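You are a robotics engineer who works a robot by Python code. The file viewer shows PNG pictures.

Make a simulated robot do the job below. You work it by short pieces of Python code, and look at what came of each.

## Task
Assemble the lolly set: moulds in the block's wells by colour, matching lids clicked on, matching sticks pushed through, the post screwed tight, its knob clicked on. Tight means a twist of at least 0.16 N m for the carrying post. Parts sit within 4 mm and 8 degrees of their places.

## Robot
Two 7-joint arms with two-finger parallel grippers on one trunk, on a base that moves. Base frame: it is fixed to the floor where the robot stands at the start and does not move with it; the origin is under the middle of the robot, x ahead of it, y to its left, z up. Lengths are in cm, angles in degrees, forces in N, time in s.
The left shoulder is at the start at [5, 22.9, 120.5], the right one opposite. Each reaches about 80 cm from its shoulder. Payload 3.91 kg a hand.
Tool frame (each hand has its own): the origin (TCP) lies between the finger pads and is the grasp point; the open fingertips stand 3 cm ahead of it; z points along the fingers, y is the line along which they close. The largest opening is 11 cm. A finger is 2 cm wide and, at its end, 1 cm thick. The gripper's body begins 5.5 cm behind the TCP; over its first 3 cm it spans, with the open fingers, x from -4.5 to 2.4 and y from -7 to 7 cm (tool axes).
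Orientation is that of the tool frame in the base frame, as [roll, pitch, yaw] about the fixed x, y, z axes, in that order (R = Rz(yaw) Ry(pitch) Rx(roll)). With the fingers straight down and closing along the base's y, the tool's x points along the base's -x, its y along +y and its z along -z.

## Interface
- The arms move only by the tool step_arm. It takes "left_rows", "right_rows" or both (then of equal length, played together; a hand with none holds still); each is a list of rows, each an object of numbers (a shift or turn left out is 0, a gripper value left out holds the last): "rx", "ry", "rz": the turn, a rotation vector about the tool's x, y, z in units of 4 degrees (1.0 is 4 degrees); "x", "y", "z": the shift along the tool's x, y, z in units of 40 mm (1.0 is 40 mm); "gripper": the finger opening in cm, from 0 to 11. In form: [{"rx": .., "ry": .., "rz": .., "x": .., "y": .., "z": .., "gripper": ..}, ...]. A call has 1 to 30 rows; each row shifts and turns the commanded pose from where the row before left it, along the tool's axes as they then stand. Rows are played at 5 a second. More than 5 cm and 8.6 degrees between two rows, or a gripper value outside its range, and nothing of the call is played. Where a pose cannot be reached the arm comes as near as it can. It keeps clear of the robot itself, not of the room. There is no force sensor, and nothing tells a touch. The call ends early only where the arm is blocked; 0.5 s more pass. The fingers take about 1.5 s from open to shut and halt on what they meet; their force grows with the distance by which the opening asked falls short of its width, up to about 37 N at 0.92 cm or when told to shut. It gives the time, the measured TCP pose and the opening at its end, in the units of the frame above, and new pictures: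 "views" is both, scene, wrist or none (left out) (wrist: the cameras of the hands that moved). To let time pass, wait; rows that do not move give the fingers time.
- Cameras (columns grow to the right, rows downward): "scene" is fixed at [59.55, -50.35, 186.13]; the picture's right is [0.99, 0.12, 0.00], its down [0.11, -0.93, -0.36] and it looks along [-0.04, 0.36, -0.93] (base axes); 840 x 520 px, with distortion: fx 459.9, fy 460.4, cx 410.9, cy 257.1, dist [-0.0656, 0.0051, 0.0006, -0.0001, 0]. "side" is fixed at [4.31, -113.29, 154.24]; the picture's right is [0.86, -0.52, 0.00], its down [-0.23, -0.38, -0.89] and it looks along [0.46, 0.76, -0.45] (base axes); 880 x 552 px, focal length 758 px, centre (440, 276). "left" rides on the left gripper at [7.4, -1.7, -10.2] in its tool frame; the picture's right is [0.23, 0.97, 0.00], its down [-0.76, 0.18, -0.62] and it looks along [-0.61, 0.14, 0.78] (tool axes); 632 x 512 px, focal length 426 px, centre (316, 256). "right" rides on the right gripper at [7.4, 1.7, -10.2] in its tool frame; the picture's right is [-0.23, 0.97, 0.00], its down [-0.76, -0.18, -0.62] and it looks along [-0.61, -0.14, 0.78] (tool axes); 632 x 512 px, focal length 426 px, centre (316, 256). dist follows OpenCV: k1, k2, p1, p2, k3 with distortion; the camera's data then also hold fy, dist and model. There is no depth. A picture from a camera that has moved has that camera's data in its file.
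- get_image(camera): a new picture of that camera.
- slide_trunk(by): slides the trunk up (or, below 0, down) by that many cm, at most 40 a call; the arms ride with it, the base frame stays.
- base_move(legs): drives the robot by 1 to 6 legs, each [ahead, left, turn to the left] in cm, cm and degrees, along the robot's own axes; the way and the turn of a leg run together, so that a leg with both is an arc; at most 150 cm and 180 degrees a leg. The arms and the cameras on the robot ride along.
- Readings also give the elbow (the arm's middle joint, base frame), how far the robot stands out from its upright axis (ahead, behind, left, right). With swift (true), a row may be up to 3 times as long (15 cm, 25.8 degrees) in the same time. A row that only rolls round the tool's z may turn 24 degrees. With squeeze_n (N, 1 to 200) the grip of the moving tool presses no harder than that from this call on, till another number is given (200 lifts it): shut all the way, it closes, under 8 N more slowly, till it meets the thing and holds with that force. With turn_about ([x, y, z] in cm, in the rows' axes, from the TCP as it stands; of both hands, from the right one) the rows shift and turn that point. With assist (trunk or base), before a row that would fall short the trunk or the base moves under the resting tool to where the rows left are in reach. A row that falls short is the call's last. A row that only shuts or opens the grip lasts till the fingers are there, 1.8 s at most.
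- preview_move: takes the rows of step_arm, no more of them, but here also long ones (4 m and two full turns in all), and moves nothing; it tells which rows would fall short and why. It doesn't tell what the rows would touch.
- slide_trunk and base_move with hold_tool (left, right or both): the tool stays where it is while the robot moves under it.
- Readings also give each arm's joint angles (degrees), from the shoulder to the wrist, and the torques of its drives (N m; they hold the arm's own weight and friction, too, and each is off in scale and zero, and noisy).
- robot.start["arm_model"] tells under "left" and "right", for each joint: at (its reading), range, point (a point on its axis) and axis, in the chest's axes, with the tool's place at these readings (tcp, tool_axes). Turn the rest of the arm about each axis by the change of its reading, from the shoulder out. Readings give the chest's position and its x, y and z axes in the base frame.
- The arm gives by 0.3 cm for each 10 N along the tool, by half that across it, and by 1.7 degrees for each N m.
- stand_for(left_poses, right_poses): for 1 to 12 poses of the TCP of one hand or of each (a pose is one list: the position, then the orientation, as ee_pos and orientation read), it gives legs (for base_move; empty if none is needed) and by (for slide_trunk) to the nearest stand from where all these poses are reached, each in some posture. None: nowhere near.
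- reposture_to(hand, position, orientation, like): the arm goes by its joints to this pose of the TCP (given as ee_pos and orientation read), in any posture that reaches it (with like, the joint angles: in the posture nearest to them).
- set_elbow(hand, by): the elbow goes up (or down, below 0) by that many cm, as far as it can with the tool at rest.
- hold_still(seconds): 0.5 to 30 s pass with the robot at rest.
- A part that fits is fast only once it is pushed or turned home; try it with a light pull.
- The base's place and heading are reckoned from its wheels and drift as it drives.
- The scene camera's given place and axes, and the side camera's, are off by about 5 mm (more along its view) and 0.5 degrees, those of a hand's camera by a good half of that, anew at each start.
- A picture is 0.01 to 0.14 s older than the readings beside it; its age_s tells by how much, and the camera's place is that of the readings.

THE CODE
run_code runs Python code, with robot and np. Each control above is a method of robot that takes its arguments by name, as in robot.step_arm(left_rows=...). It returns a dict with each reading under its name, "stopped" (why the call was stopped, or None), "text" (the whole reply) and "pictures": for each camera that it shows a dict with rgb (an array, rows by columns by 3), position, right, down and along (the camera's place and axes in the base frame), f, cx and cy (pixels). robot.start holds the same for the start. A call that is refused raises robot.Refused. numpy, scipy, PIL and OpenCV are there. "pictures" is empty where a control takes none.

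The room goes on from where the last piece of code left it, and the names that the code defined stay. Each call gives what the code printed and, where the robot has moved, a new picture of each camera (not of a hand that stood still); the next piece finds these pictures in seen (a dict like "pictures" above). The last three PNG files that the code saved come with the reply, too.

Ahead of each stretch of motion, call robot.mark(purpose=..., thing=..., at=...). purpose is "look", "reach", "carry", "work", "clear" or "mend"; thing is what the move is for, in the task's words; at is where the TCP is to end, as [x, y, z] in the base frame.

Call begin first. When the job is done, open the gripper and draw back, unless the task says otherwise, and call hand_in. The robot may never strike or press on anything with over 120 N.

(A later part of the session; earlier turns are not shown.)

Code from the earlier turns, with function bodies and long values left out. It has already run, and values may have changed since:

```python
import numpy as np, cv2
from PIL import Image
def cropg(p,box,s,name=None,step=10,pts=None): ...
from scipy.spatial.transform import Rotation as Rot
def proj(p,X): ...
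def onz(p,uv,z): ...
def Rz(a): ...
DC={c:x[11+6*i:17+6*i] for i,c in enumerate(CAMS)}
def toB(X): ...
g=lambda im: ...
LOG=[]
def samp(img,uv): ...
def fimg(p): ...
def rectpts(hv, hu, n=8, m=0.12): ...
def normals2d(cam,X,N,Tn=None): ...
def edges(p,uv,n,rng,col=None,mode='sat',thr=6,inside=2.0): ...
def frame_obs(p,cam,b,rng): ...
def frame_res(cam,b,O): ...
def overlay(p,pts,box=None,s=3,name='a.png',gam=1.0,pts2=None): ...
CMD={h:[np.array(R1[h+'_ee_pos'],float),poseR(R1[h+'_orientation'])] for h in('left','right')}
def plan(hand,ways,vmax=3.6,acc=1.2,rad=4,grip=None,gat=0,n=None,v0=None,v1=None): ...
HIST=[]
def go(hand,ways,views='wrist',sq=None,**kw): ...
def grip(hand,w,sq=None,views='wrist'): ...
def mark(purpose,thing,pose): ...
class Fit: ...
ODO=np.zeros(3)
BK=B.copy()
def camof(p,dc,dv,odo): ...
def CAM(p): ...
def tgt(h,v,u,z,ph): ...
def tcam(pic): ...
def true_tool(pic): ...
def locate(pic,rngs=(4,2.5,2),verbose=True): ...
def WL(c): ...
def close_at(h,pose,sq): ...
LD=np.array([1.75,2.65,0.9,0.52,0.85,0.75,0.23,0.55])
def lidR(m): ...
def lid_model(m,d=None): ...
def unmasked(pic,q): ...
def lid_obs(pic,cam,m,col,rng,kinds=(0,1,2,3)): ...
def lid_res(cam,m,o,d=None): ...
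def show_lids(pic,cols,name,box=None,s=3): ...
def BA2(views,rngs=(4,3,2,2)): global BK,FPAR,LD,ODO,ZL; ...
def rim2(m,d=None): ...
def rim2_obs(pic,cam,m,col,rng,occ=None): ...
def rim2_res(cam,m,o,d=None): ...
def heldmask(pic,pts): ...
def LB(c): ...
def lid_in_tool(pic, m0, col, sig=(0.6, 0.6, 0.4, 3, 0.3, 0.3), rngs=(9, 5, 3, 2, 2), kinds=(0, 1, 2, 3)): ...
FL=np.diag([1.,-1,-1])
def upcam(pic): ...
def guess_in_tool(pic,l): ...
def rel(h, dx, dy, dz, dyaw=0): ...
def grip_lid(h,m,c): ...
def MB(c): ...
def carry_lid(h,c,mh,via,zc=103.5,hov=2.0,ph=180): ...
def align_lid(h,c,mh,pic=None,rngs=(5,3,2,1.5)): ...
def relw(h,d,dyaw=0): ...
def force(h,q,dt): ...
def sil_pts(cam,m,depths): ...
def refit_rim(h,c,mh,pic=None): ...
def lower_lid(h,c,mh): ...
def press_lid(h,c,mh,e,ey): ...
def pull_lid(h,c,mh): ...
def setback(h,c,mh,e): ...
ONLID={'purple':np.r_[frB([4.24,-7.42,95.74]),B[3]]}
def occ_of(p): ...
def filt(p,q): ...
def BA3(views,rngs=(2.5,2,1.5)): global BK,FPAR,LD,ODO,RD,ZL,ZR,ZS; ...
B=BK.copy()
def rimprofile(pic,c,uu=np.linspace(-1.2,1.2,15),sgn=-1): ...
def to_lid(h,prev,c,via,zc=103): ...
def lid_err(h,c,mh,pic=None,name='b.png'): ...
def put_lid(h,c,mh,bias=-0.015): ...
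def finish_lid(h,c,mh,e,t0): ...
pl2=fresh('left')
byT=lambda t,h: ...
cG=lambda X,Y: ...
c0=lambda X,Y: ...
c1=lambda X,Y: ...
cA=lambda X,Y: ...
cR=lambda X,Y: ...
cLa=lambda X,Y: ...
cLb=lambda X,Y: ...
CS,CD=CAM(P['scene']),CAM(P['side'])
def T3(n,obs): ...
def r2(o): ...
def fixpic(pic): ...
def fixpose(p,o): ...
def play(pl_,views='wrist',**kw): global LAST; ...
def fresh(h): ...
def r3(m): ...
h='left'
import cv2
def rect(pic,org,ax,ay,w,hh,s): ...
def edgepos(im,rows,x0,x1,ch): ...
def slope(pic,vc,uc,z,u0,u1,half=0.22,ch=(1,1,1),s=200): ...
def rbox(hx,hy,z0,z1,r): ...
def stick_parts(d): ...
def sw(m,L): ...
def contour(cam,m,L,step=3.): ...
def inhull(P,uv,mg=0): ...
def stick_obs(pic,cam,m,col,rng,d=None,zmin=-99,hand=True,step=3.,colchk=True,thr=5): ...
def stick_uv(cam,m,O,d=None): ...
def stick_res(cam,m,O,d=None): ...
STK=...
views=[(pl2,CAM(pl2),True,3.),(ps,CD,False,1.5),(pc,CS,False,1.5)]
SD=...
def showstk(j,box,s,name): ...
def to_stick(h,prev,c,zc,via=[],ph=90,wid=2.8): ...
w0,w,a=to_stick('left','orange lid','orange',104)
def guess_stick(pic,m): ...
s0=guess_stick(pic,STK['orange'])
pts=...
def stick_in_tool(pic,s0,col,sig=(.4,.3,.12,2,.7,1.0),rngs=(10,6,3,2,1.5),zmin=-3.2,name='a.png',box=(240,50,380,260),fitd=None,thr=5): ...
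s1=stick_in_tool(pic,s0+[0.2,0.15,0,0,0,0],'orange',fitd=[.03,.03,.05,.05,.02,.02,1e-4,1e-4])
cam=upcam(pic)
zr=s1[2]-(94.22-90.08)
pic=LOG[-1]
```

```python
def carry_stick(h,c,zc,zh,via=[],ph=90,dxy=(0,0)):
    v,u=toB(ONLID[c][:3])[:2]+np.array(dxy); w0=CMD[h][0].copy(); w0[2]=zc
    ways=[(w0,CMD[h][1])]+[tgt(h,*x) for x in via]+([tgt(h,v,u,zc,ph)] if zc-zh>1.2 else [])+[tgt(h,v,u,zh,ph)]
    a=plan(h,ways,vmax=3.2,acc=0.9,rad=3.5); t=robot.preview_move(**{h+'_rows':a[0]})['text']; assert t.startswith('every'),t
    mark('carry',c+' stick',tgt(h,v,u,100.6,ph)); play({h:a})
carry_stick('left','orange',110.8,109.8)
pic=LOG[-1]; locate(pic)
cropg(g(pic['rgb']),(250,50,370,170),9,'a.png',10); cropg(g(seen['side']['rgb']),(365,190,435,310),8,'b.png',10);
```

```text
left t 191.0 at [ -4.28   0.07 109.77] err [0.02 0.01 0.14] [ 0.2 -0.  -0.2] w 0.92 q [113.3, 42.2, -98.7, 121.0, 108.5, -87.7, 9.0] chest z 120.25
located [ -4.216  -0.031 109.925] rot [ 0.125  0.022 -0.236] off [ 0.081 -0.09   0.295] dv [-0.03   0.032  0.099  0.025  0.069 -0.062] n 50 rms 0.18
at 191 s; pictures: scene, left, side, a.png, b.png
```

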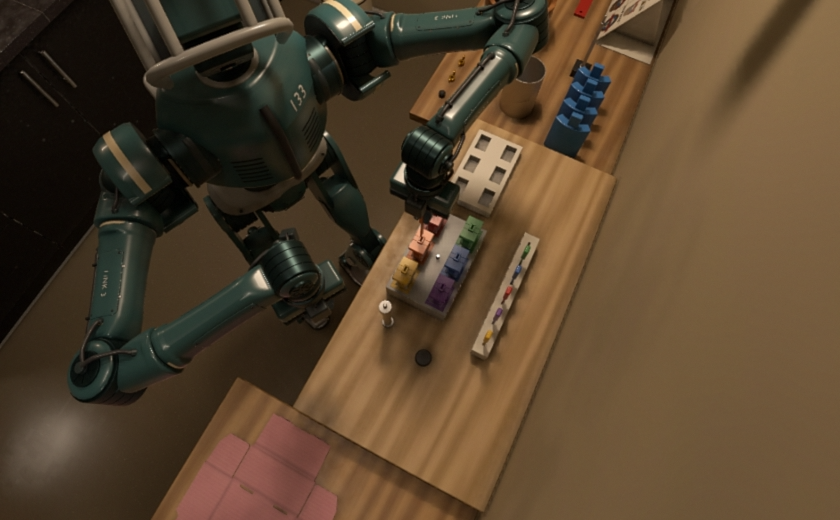

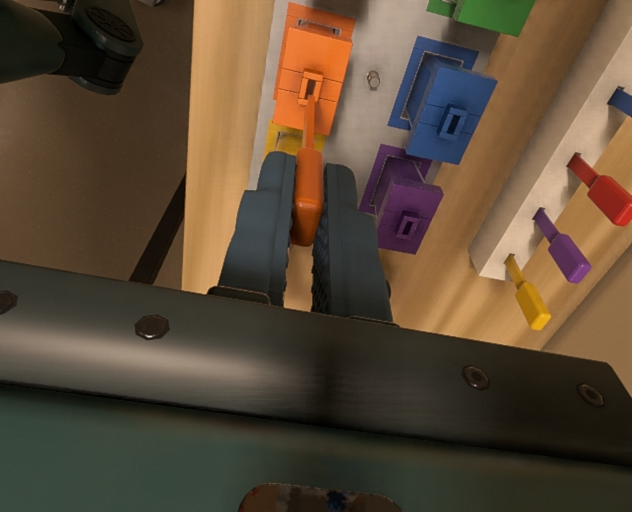

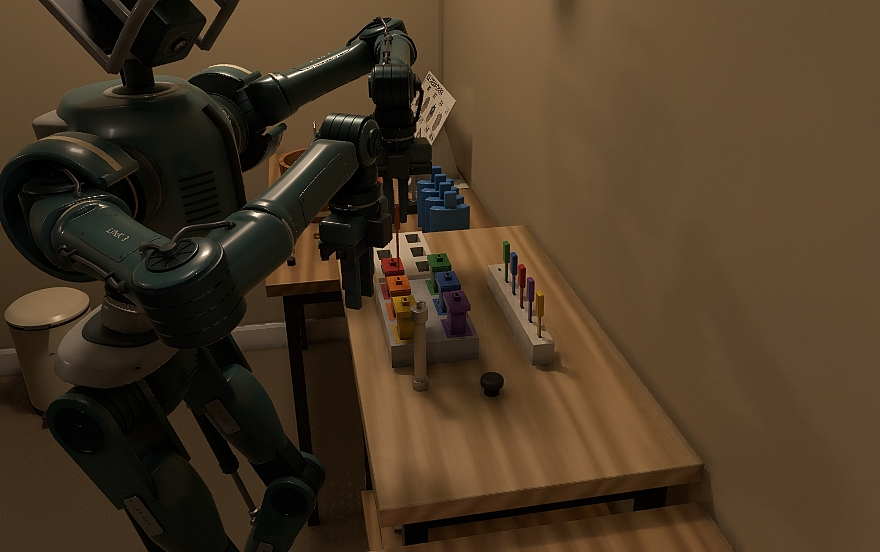

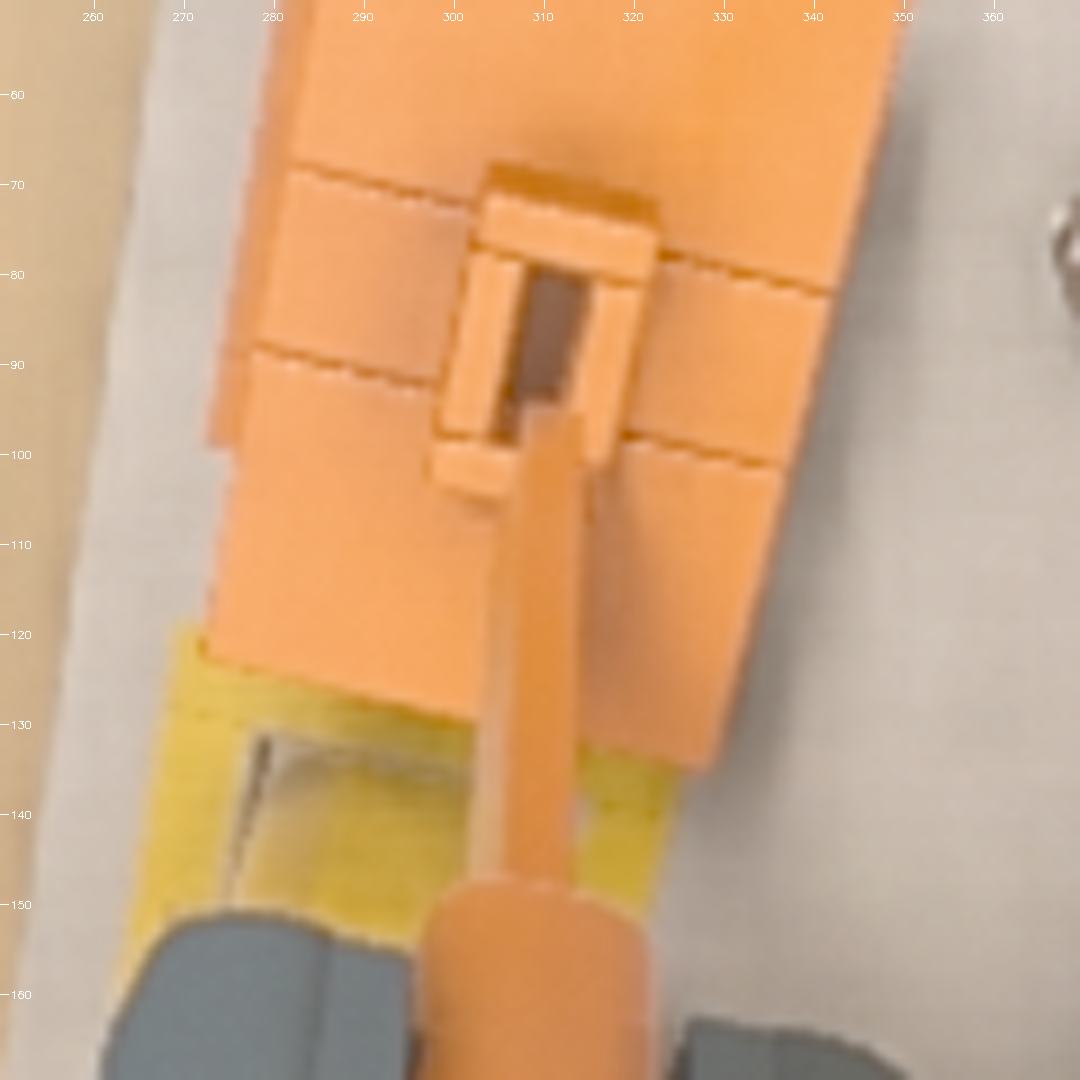

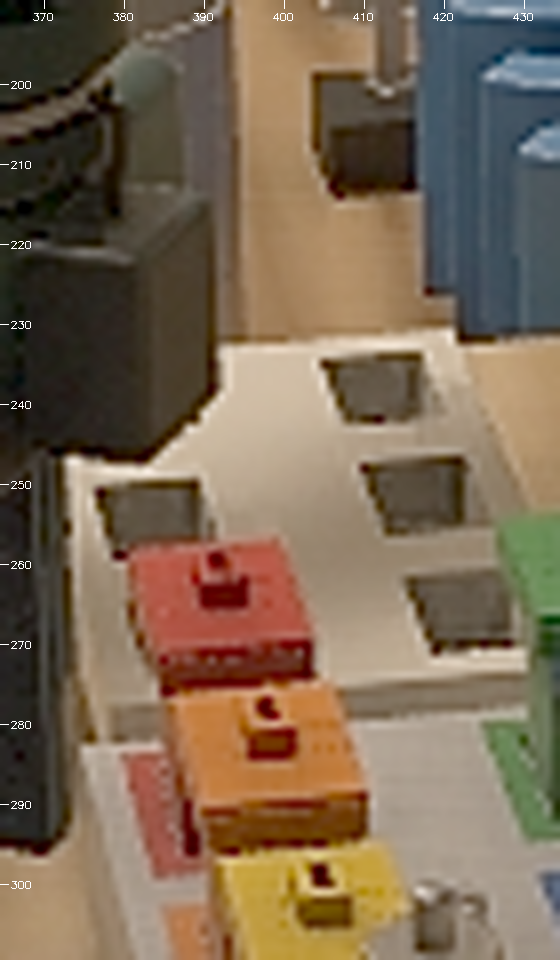

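```python
ps=dict(seen['side']); pc=dict(seen['scene'])
tp,R=true_tool(pic); Ru=R@FL
def toolpts(P,pic=None):
    tp,R=true_tool(pic or LOG[-1]); return np.array(P)@(R@FL).T+tp
zs=np.arange(-4,-13,-1.)
P=toolpts([[0.03,0,z] for z in zs])
overlay(ps,proj(CD,toolpts([[0.03,-0.8,z] for z in zs])),(375,195,425,300),10,'a.png',0.7)
overlay(pc,proj(CS,toolpts([[0.03,-1.2,z] for z in zs])),(400,190,450,260),14,'b.png',0.7)
cam=upcam(pic)
for z in (-11,-11.3,-11.6,-11.9): print(z,onz(cam,np.array([311,94.7]),z))
print(proj(CD,P),proj(CS,P))
```

```text
-11 [  0.58    0.025 -11.   ]
-11.3 [  0.485   0.008 -11.3  ]
-11.6 [  0.39   -0.009 -11.6  ]
-11.9 [  0.296  -0.026 -11.9  ]
[[396.513 226.33 ]
 [396.684 231.96 ]
 [396.853 237.548]
 [397.02  243.097]
 [397.187 248.605]
 [397.352 254.074]
 [397.516 259.505]
 [397.679 264.897]
 [397.841 270.25 ]] [[421.986 219.363]
 [421.855 221.581]
 [421.727 223.755]
 [421.601 225.884]
 [421.478 227.97 ]
 [421.357 230.015]
 [421.239 232.019]
 [421.123 233.984]
 [421.009 235.911]]
at 191 s; pictures: a.png, b.png
```

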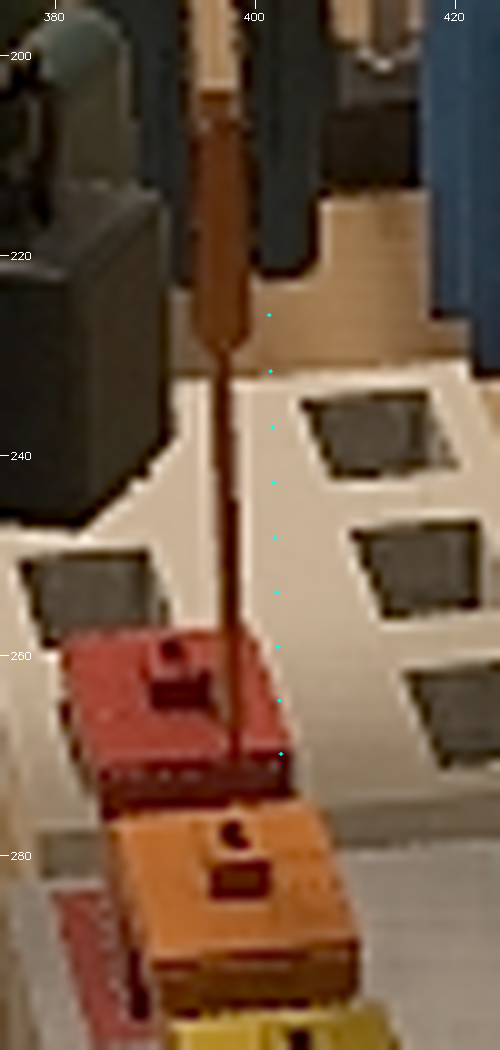

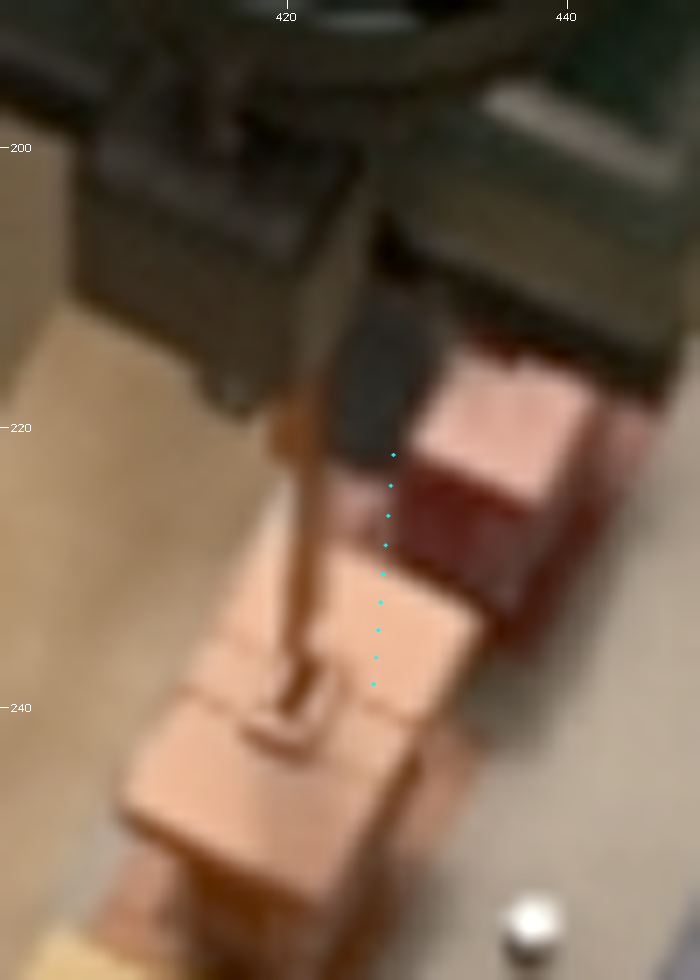

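```python
pso=views[1][0]
def avg(camn,n=6): 
    return np.mean([robot.get_image(camera=camn)['pictures'][camn]['rgb'].astype(float) for _ in range(n)],0)
A=avg('side'); Lh=avg('left'); C_=avg('scene')
b=pso['rgb'].astype(float); k=A[280:330,430:480].mean()/b[280:330,430:480].mean()
D=np.clip(128+4*(A-b*k),0,255).astype(np.uint8)
Image.fromarray(np.hstack([cropg(D,(385,250,410,285),24,None,5),cropg(g(A.astype(np.uint8)),(385,250,410,285),24,None,5)])).save('a.png')
c=Lh[75:150,290:330]; lo,hi=np.percentile(c.reshape(-1,3),[4,99.5],axis=0); E=np.clip((Lh-lo)/(hi-lo)*255,0,255).astype(np.uint8)
cropg(E,(290,70,335,155),13,'b.png',5);
```

```text
at 191 s; pictures: a.png, b.png
```

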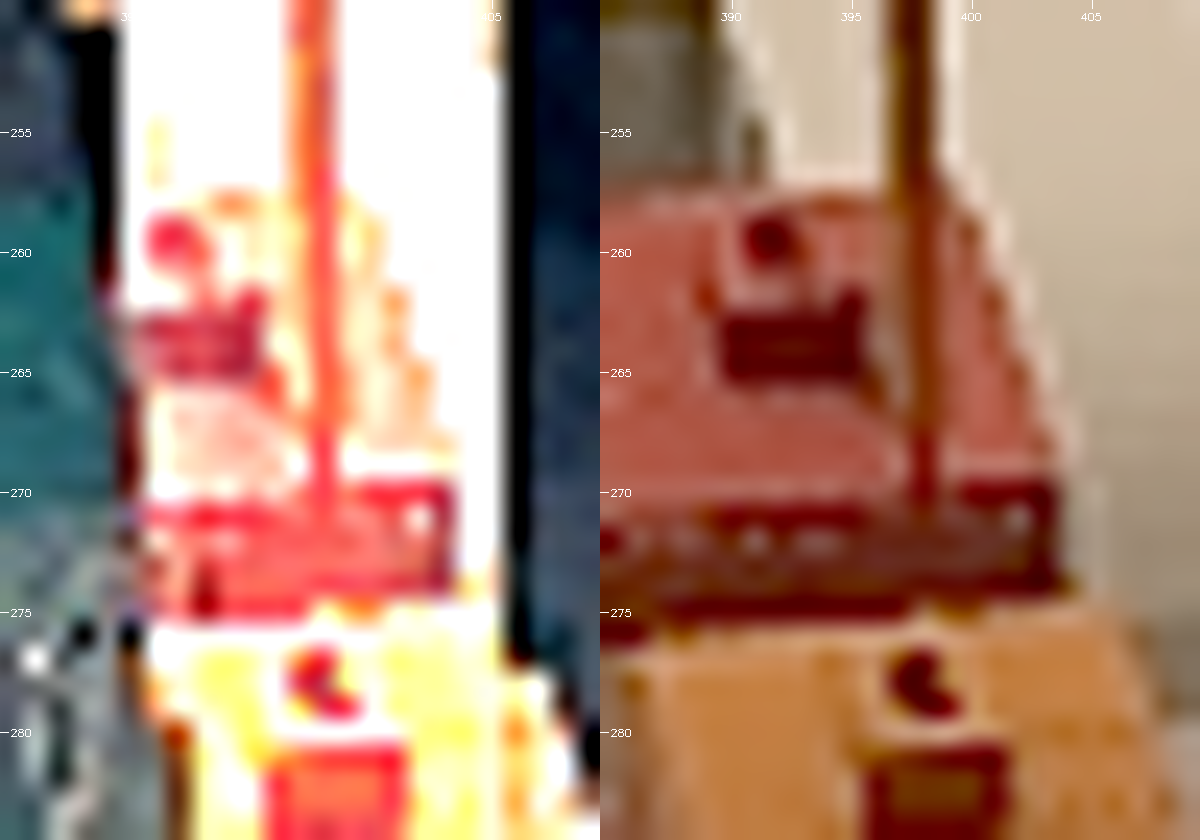

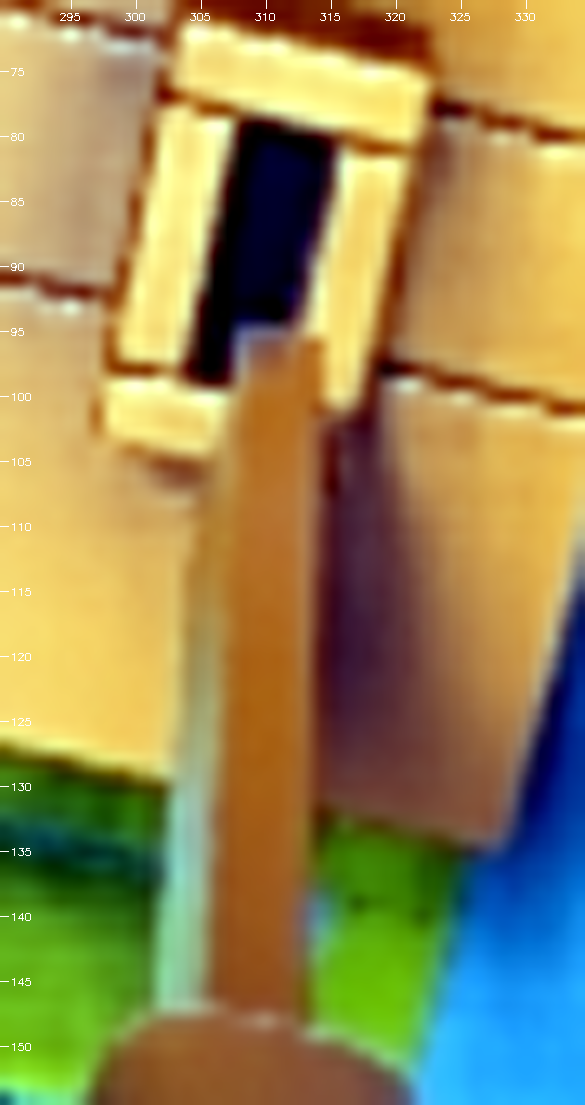

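```python
def addmask(pic,P):
    unmasked(pic,np.array([[10.,10.]]))
    if 'mask0' not in pic: pic['mask0']=pic['mask'].copy()
    M=np.zeros((512,632),np.uint8); cv2.fillConvexPoly(M,cv2.convexHull(np.round(proj(upcam(pic),P)).astype(np.int32)),1)
    pic['mask']=((pic['mask0']>0)|(cv2.dilate(M,np.ones((5,5),np.uint8))>0)).astype(pic['mask0'].dtype)
def slot_err(c,tip,pic=None,name='a.png',box=(265,15,365,150),s=7,sigz=0.03):
    # tip: centre of the blade's end in the upright tool frame
    pic=pic or LOG[-1]; h=pic['hand']
    addmask(pic,np.array([[tip[0]+sx*0.55,tip[1]+sy*0.17,z] for sx in(-1,1) for sy in(-1,1) for z in(-4,max(tip[2]+0.45,96.5-toB(pic['meas'][0])[2]))]))
    locate(pic,verbose=False); m=np.r_[ONLID[c][:2],95.66,ONLID[c][3],0,0]; m0=m.copy(); dv0=np.array([-.05,.02,.06,.01,.08,-.12])
    for rng in (5,3,2,1.5):
        cam=CAM(pic); o=lid_obs(pic,cam,m,c,rng); O=frame_obs(pic,cam,BK,min(rng,2.5))
        F=Fit(); F.add('m',m,[.25,.25,sigz,1.5,.4,.4],m0); F.add('v',pic['dv'],[.1]*3+[.06]*3,dv0)
        F.term(['v'],lambda dv:frame_res(camof(pic,DC[h],dv,ODO),BK,O)/0.6); F.term(['v','m'],lambda dv,m:lid_res(camof(pic,DC[h],dv,ODO),m,o))
        F.solve(4); m=F.v['m']; pic['dv']=F.v['v']
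    p,R=true_tool(pic); Ru=R@FL; tw=p+Ru@np.array(tip); sl=sw(m,np.array([0,0,LD[5]])); e=(sl-tw)@Rz(B[3])
    ey=(m[3]-np.degrees(np.arctan2(Ru[1,0],Ru[0,0]))-90+90)%180-90; cam=CAM(pic)
    print(c,'slot',toB(sl),'tilt',m[4:],'n',[len(r) for r in F.rs[:2]],'rms',[float(np.sqrt(np.mean(r**2)).round(2)) for r in F.rs[:2]],'| tool',toB(p),'off',(p-pic['cmd'][0])@Rz(B[3]),'up',(Ru[:,2]@Rz(B[3]))[:2]*57.3,'\n  TO GO',e,'yaw',round(ey,2))
    if name:
        T=np.array([[tip[0]+0.52,tip[1]+sy*0.155,z] for sy in(-1,1) for z in np.arange(tip[2]+0.4,-4.5,0.8)])
        overlay(pic,np.r_[proj(cam,lid_model(m)[0][o[0]]),proj(upcam(pic),T)],box,s,name,0.7,pts2=o[1])
    return e,ey,m
TIP=np.array([0.03,-0.005,-12.0])
e,ey,ml=slot_err('orange',TIP)
```

```text
orange slot [-4.237 -0.153 96.461] tilt [0.284 0.039] n [50, 44] rms [0.24, 0.68] | tool [ -4.221  -0.034 109.902] off [ 0.076 -0.093  0.272] up [-0.007 -0.137] 
  TO GO [-0.023 -0.178 -1.442] yaw 0.1
at 191 s; pictures: a.png
```

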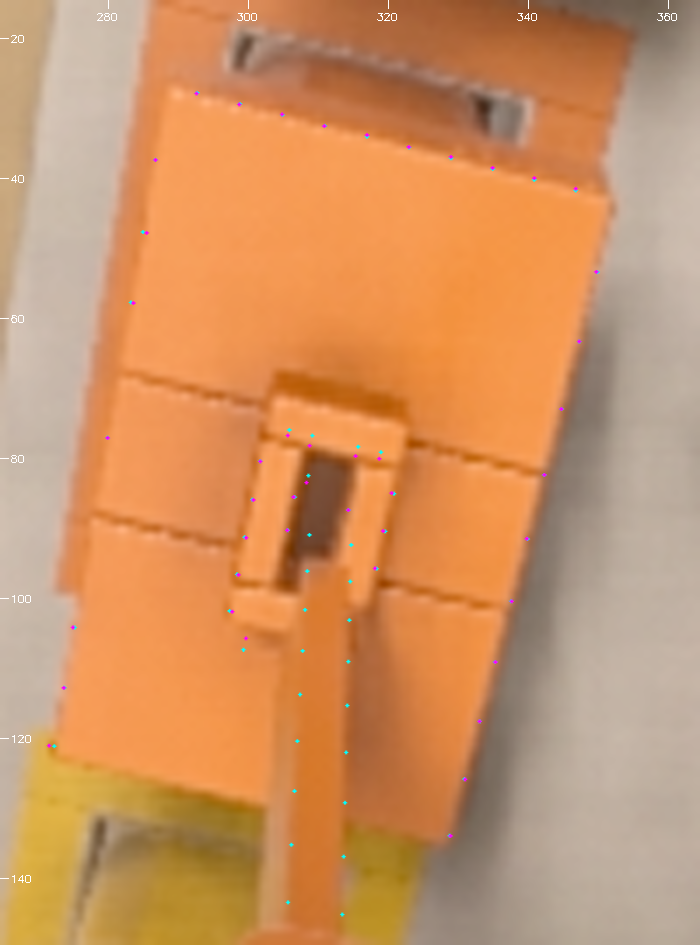

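```python
def top_model():
    Xs=[];Ns=[];K=[]
    for k,(a,b,z,n,mg) in enumerate([(LD[0],LD[1],0,12,.06),(LD[3],LD[4],LD[5],5,.16),(LD[6],LD[7],LD[5],6,.2)]):
        X,N=rectpts(a,b,n,mg); X[:,2]=z; Xs.append(X);Ns.append(N);K+=[k]*len(X)
    X=np.array([[sx*x,sy*LD[7],0] for sx in(-1,1) for sy in(-1,1) for x in(0.9,1.1,1.3,1.5)]); Xs.append(X); Ns.append(np.c_[0*X[:,0],np.sign(X[:,1]),0*X[:,0]]); K+=[3]*len(X)
    return np.concatenate(Xs),np.concatenate(Ns).astype(float),np.array(K)
TM=top_model()
def valley(p,uv,n,rng):
    F=fimg(p); s=np.arange(-rng-2,rng+2.01,0.25); pr=samp(F,uv[:,None,:]+s[None,:,None]*n[:,None,:]).sum(-1)/1.7
    d=(pr[:,:-12]+pr[:,12:])/2-pr[:,6:-6]; ss=s[6:-6]; k=d.argmax(1); b=d.max(1)
    W=np.clip(d-0.6*b[:,None],0,None)*(np.abs(ss[None]-ss[k][:,None])<=1.2); off=(W*ss).sum(1)/np.maximum(W.sum(1),1e-6)
    return uv+off[:,None]*n,(b>5)&(k>0)&(k<len(ss)-1)
def top_obs(pic,cam,m,rng,kinds):
    L,N,K=TM; X=sw(m,L); Nw=N@lidR(m).T; uv,n=normals2d(cam,X,Nw); face=((cam['position']-X)*Nw).sum(1)
    q,ok=edges(pic,uv,n,rng,None,'abs',thr=5); q2,ok2=edges(pic,uv,n,rng,None,'up',thr=8); q3,ok3=valley(pic,uv,n,rng)
    q=np.where((K==2)[:,None],q2,np.where((K==3)[:,None],q3,q)); ok=np.where(K==2,ok2,np.where(K==3,ok3,ok))
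    ok&=np.isin(K,kinds)&unmasked(pic,uv)&unmasked(pic,q)&(uv[:,1]>5)
    w=np.where((K==0)&(face>0),0.5,np.where(K==1,0.5,1.))
    return np.where(ok)[0],q[ok],n[ok],w[ok]
def top_res(cam,m,o): return ((proj(cam,sw(m,TM[0][o[0]]))-o[1])*o[2]).sum(1)*o[3]/0.4
def slot_err(c,tip,pic=None,name='a.png',box=(265,15,365,150),s=7,sigz=0.03,quiet=False):
    pic=pic or LOG[-1]; h=pic['hand']
    addmask(pic,np.array([[tip[0]+sx*0.5,tip[1]+sy*0.16,z] for sx in(-1,1) for sy in(-1,1) for z in(-4,max(tip[2]+0.7,96.3-toB(pic['meas'][0])[2]))]))
    locate(pic,verbose=False); m=np.r_[ONLID[c][:2],95.66,ONLID[c][3],0,0]; m0=m.copy(); dv0=np.array([-.05,.02,.06,.01,.08,-.12])
    for rng,kinds in ((4,(2,3)),(2.5,(0,2,3)),(1.5,(0,1,2,3)),(1.5,(0,1,2,3))):
        cam=CAM(pic); o=top_obs(pic,cam,m,rng,kinds); O=frame_obs(pic,cam,BK,min(rng,2.5))
        F=Fit(); F.add('m',m,[.25,.25,sigz,1.5,.4,.4],m0); F.add('v',pic['dv'],[.1]*3+[.06]*3,dv0)
        F.term(['v'],lambda dv:frame_res(camof(pic,DC[h],dv,ODO),BK,O)/0.6); F.term(['v','m'],lambda dv,m:top_res(camof(pic,DC[h],dv,ODO),m,o))
        F.solve(4); m=F.v['m']; pic['dv']=F.v['v']
    p,R=true_tool(pic); Ru=R@FL; tw=p+Ru@np.array(tip); sl=sw(m,np.array([0,0,LD[5]])); e=(sl-tw)@Rz(B[3])
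    ey=(m[3]-np.degrees(np.arctan2(Ru[1,0],Ru[0,0])))%180-90; cam=CAM(pic)
    print(c,'slot',toB(sl),'tilt',m[4:].round(1),'n',[len(r) for r in F.rs[:2]],'rms',[float(np.sqrt(np.mean(r**2)).round(2)) for r in F.rs[:2]],'| tool',toB(p),'off',((p-pic['cmd'][0])@Rz(B[3])).round(2),'up',((Ru[:,2]@Rz(B[3]))[:2]*57.3).round(2),'\n  TO GO',e,'yaw',round(ey,2))
    if name:
        T=np.array([[tip[0]+0.52,tip[1]+sy*0.155,z] for sy in(-1,1) for z in np.arange(tip[2]+0.8,-4.5,0.8)])
        overlay(pic,np.r_[proj(cam,sw(m,TM[0][o[0]])),proj(upcam(pic),T)],box,s,name,0.7,pts2=o[1])
    return e,ey,m
e,ey,ml=slot_err('orange',TIP)
```

```text
orange slot [-4.24   0.053 96.446] tilt [ 0.2 -0.1] n [50, 90] rms [0.24, 0.46] | tool [ -4.221  -0.031 109.929] off [ 0.07 -0.09  0.3 ] up [ 0.   -0.14] 
  TO GO [-0.023  0.024 -1.483] yaw 0.16
at 191 s; pictures: a.png
```

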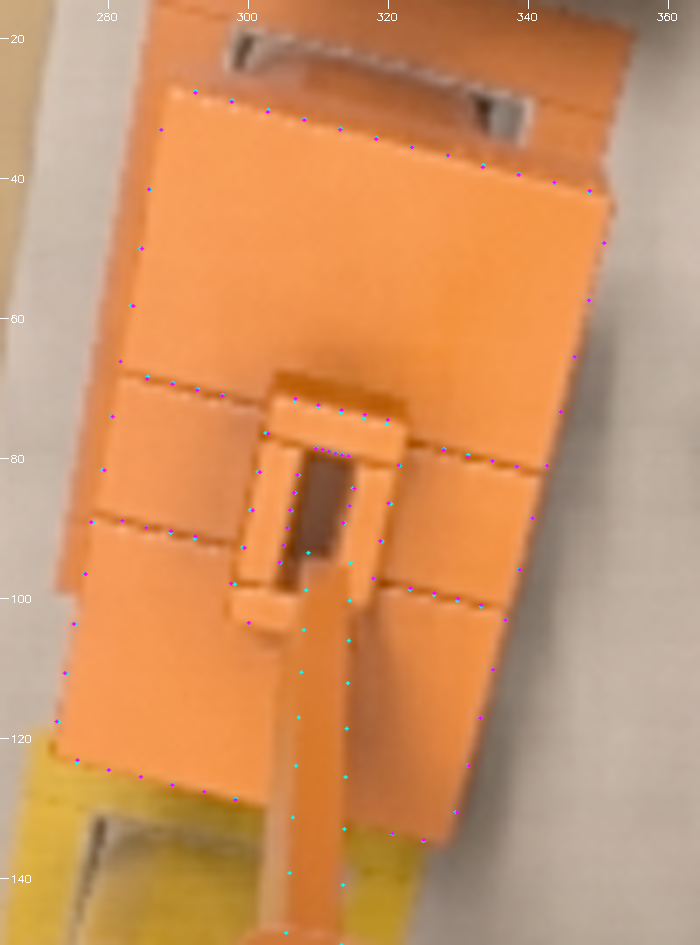

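```python
ONLID['orange']=ml[:4].copy(); TIP=np.array([0.0,0.008,-12.0])
go(h,[relw(h,[-0.02,0.03,-0.5],0.15),relw(h,[-0.02,0.03,-1.0],0.15)],vmax=0.5,acc=0.3,v1=0.1,rad=0.2)
e,ey,ml=slot_err('orange',TIP)
A=avg('side'); cropg(g(A.astype(np.uint8)),(385,255,410,290),24,'b.png',5);
```

```text
left t 192.0 at [ -4.16   0.06 108.67] err [ 0.16 -0.03  0.04] [0.1 0.1 0.1] w 0.92 q [112.1, 42.3, -99.4, 121.5, 106.9, -86.6, 9.9] chest z 120.25
orange slot [-4.235  0.038 96.441] tilt [ 0.2 -0.1] n [48, 84] rms [0.26, 0.52] | tool [ -4.201  -0.079 108.844] off [ 0.12 -0.17  0.21] up [ 0.04 -0.27] 
  TO GO [-0.016  0.061 -0.402] yaw -0.35
at 192 s; pictures: scene, left, side, a.png, b.png
```

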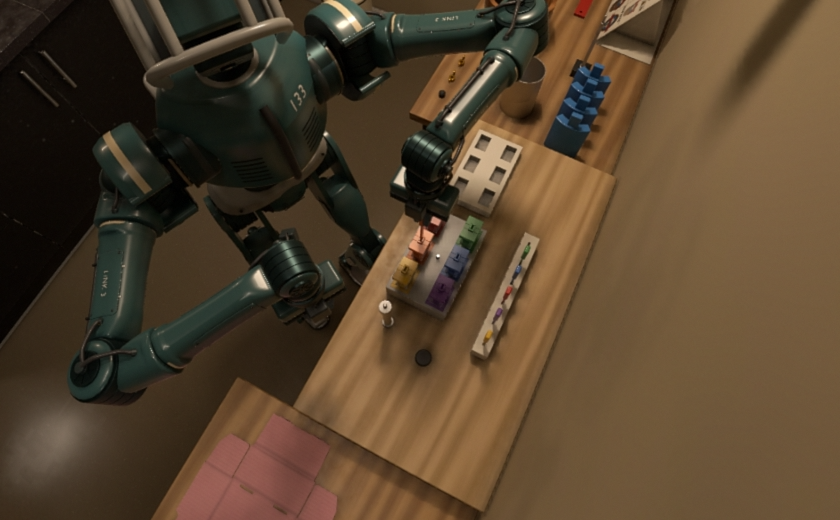

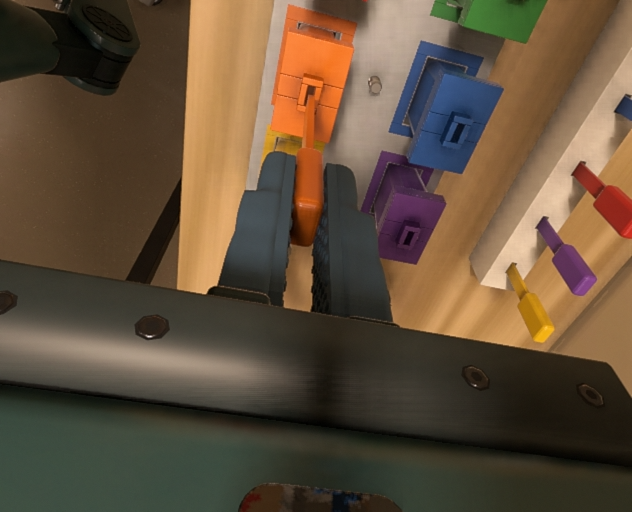

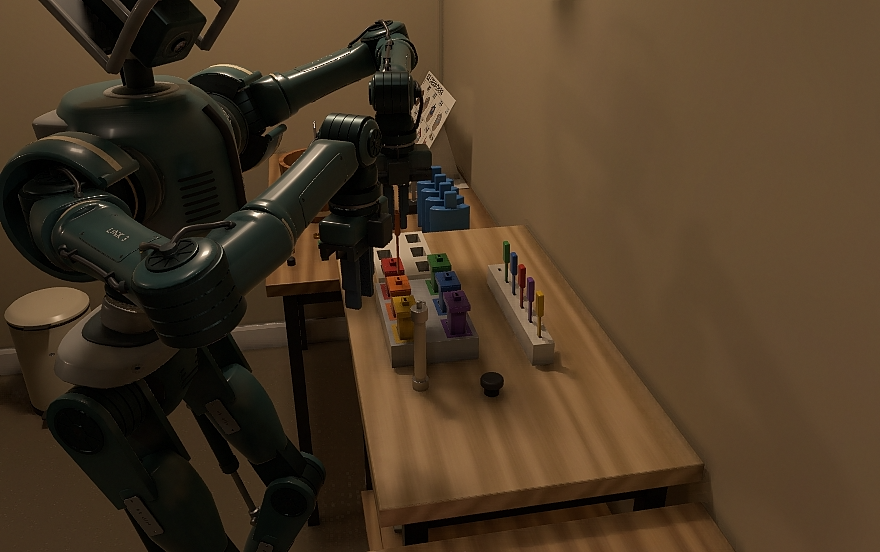

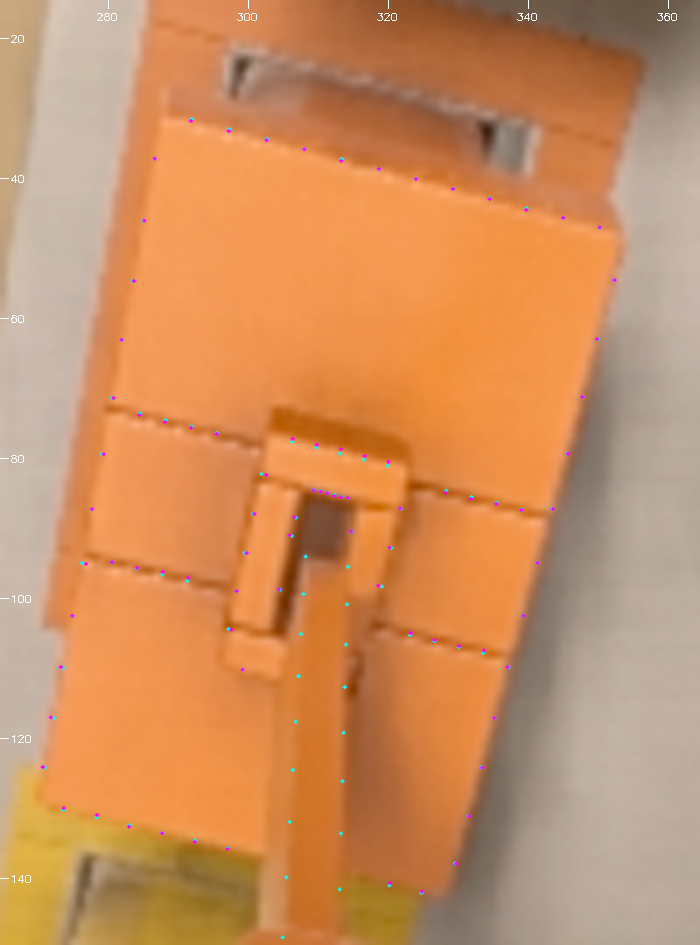

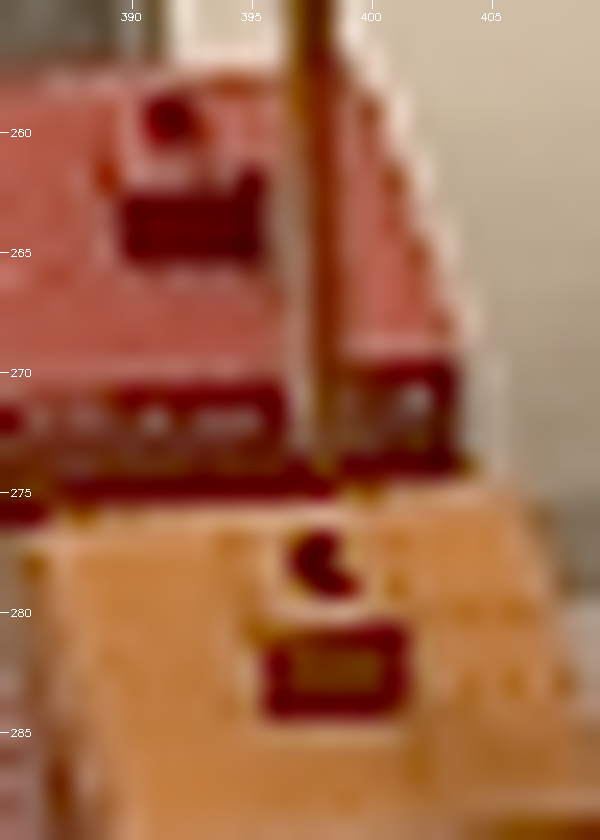

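```python
SD[6]=7.23; TIP=np.array([0.02,0.008,-11.35])
e,ey,ml=slot_err('orange',TIP,name=None)
d=np.array([e[0],e[1],0])*0.6
go(h,[relw(h,d+[0,0,-0.3],-0.15),relw(h,d+[0,0,e[2]+0.25],-0.15)],vmax=0.3,acc=0.3,v0=0.15,v1=0.1,rad=0.1)
e,ey,ml=slot_err('orange',TIP)
```

```text
orange slot [-4.235  0.039 96.442] tilt [ 0.2 -0.1] n [48, 88] rms [0.26, 0.52] | tool [ -4.201  -0.079 108.843] off [ 0.12 -0.17  0.21] up [ 0.04 -0.27] 
  TO GO [-0.018  0.044 -1.052] yaw -0.35
left t 193.1 at [ -4.29   0.03 107.91] err [ 0.04 -0.09  0.08] [0.1 0.  0.3] w 0.92 q [112.4, 42.2, -101.2, 121.8, 106.3, -85.1, 9.7] chest z 120.09
orange slot [-4.237  0.045 96.444] tilt [ 0.1 -0.2] n [49, 85] rms [0.34, 0.61] | tool [ -4.126  -0.058 108.021] off [ 0.2  -0.17  0.19] up [ 0.01 -0.17] 
  TO GO [-0.102  0.049 -0.227] yaw -0.4
at 193 s; pictures: scene, left, side, a.png
```

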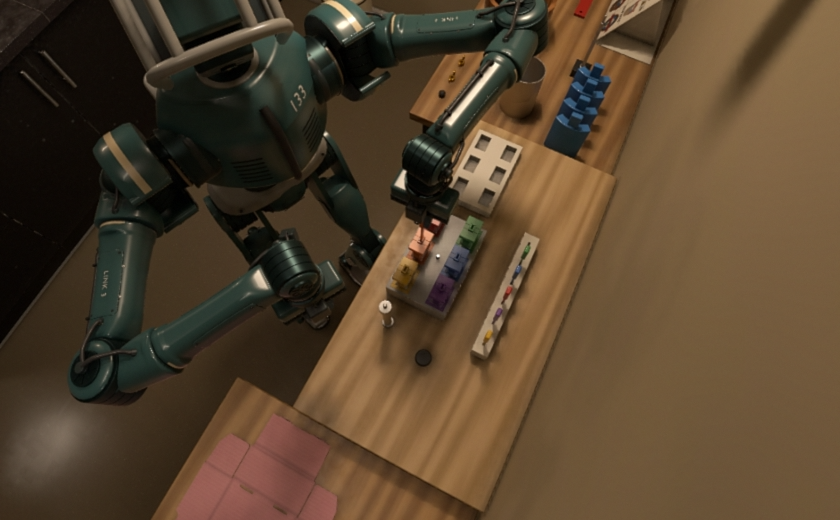

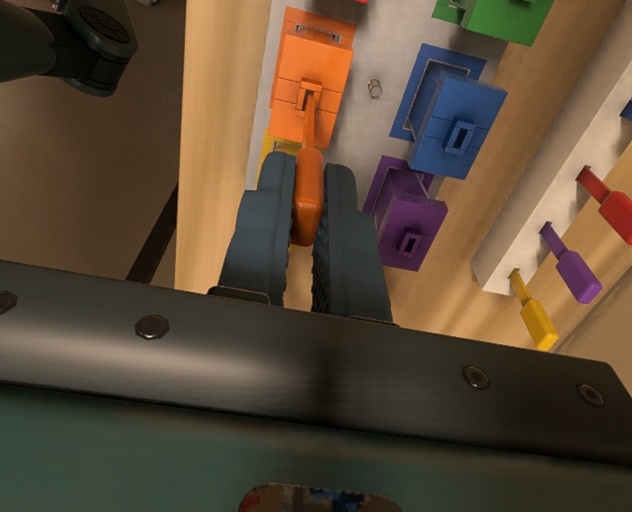

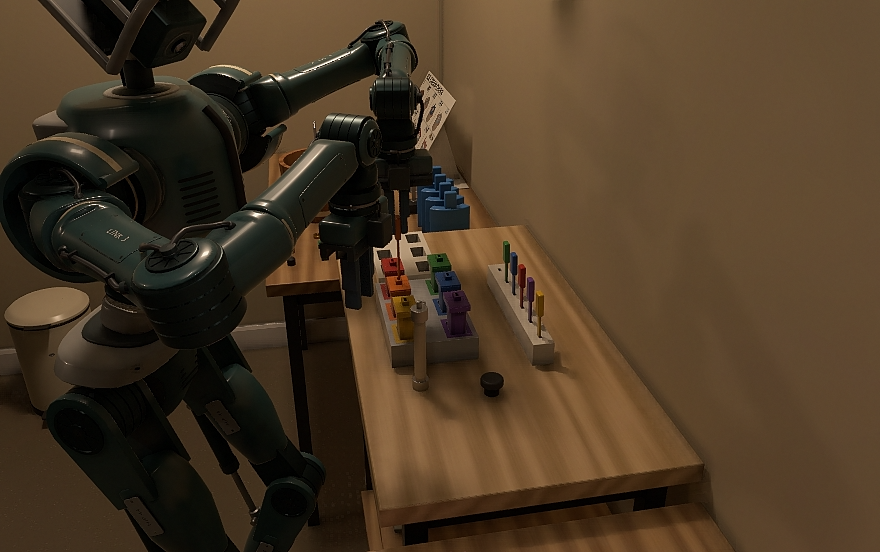

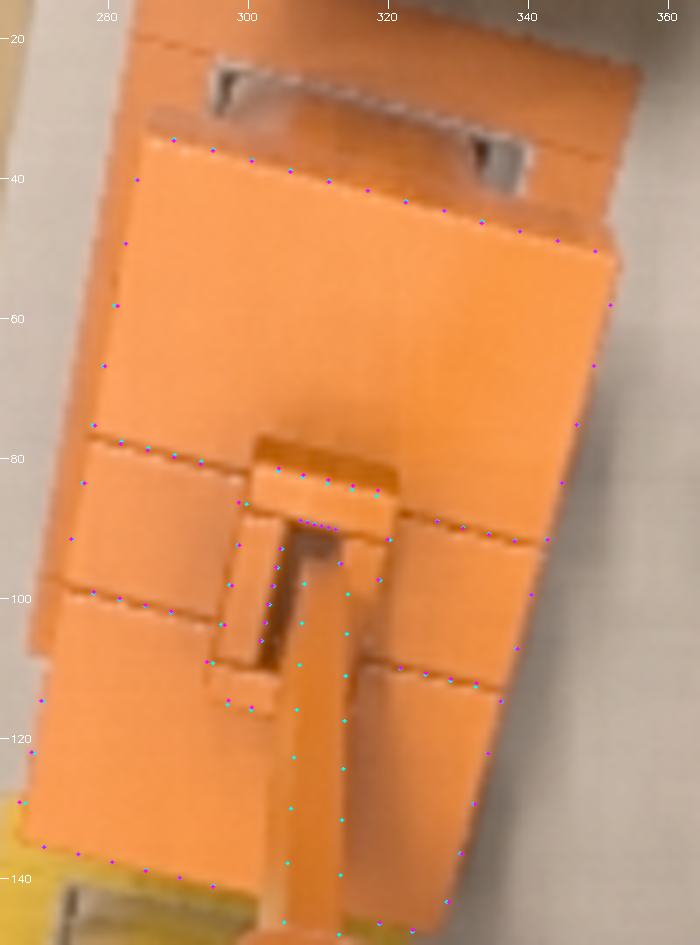

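```python
t0=HIST[-1][6]; d=np.array([e[0],e[1],0])*0.8
go(h,[relw(h,d+[0,0,-0.02],-0.2),relw(h,d+[0,0,e[2]-0.35],-0.2)],vmax=0.16,acc=0.3,v0=0.1,v1=0.12,rad=0.03)
e,ey,ml=slot_err('orange',TIP); print('force',force(h,HIST[-1][7],np.array(HIST[-1][6])-t0))
```

```text
left t 194.5 at [ -4.53   0.26 107.2 ] err [-0.12  0.1  -0.05] [ 0.2 -0.  -0. ] w 0.92 q [111.7, 42.4, -101.6, 122.6, 105.2, -84.5, 9.8] chest z 120.1
orange slot [-4.255  0.075 96.442] tilt [-0.  -0.1] n [40, 73] rms [0.29, 0.78] | tool [ -4.301   0.103 107.324] off [ 0.11 -0.05  0.07] up [ 0.08 -0.1 ] 
  TO GO [ 0.069 -0.068  0.469] yaw 0.14
force [ 0.07   0.459 -0.267]
at 195 s; pictures: scene, left, side, a.png
```

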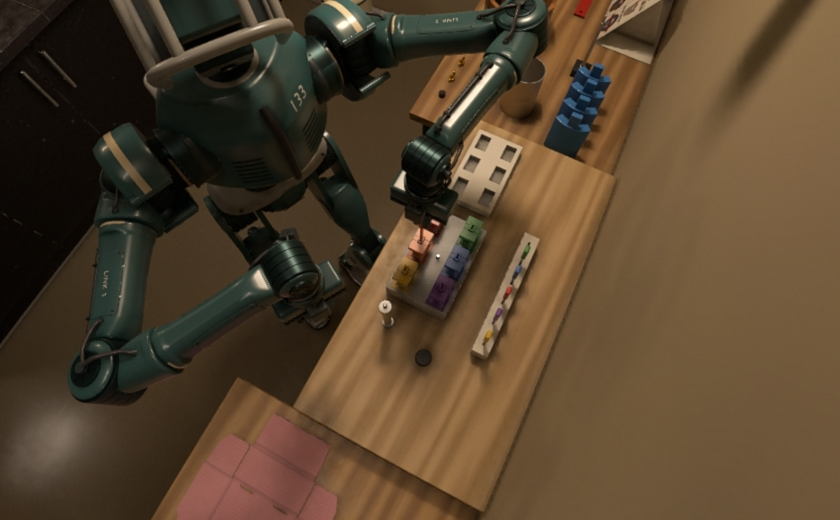

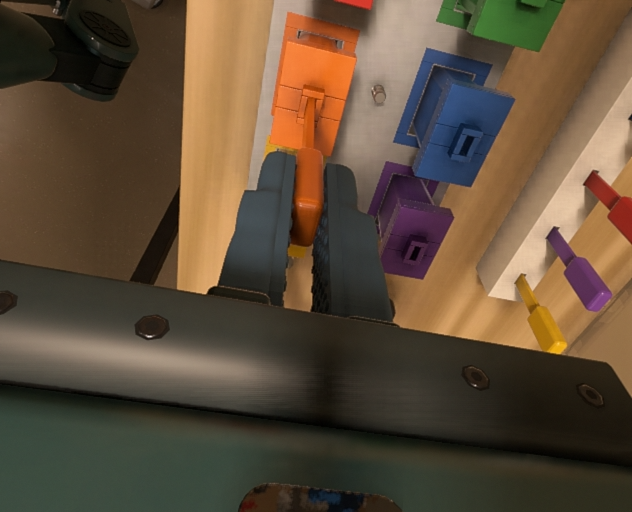

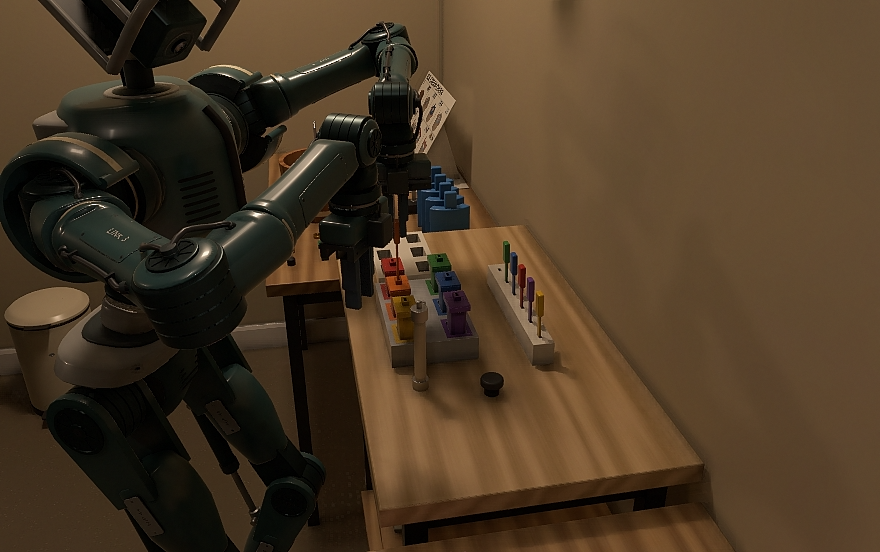

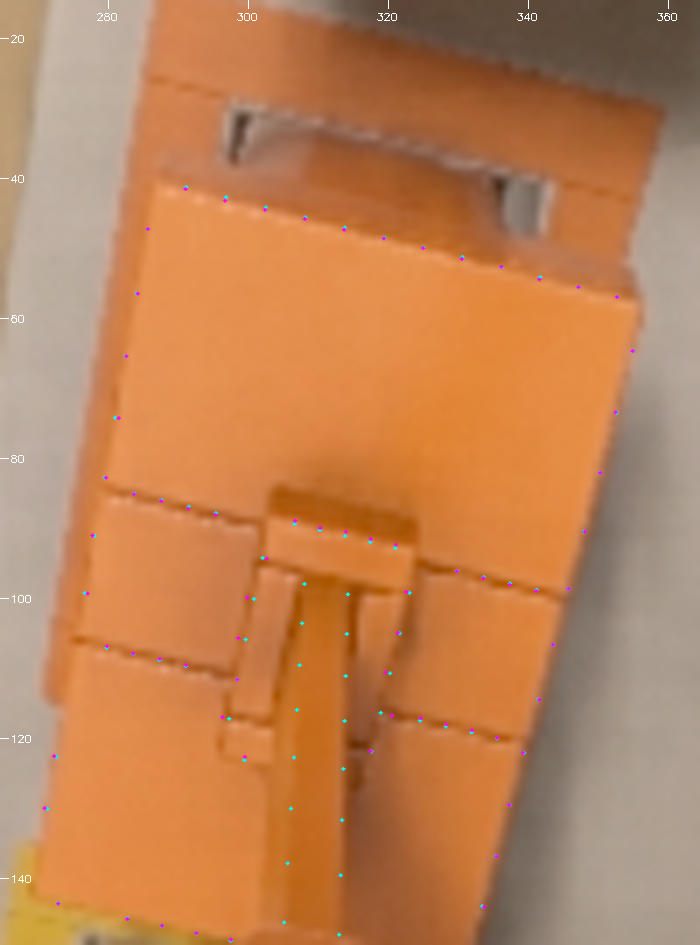

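```python
def push_stick(h,c,e,hb,press=0.75):
    pic=LOG[-1]; p=toB(true_tool(pic)[0]); t0=HIST[-1][6]; w=np.array(WL(c)); s=toB(ONLID[c][:3])[:2]
    dxy=np.clip((0.5*w+0.5*s)-(p[:2]+[-TIP[1],TIP[0]]),-.15,.15)*0.8; dz=96.45-hb-p[2]
    mark('work',c+' stick',tgt(h,s[0],s[1],96.45-hb,90))
    go(h,[relw(h,[*dxy,-1.2]),relw(h,[*dxy,dz-press])],vmax=1.0,acc=0.3,v0=0.35,v1=0.12,rad=0.3)
    pic=LOG[-1]; locate(pic); print('force',force(h,HIST[-1][7],np.array(HIST[-1][6])-t0),'home z',96.45-hb)
    return pic
pp=push_stick(h,'orange',e,-4.12)
cropg(g(pp['rgb']),(230,50,400,260),5,'a.png',10);
```

```text
left t 196.9 at [ -4.34   0.04 100.68] err [-0.01 -0.04  0.93] [ 0.3 -0.  -0. ] w 0.92 q [104.3, 41.2, -107.2, 123.1, 95.0, -78.1, 11.7] chest z 120.2
located [ -4.198  -0.149 100.68 ] rot [ 0.358 -0.026 -0.054] off [ 0.135 -0.227  0.933] dv [ 0.097  0.07   0.163  0.034 -0.    -0.048] n 39 rms 0.156
force [-0.458  1.298 11.616] home z 100.57000000000001
at 197 s; pictures: scene, left, side, a.png
```

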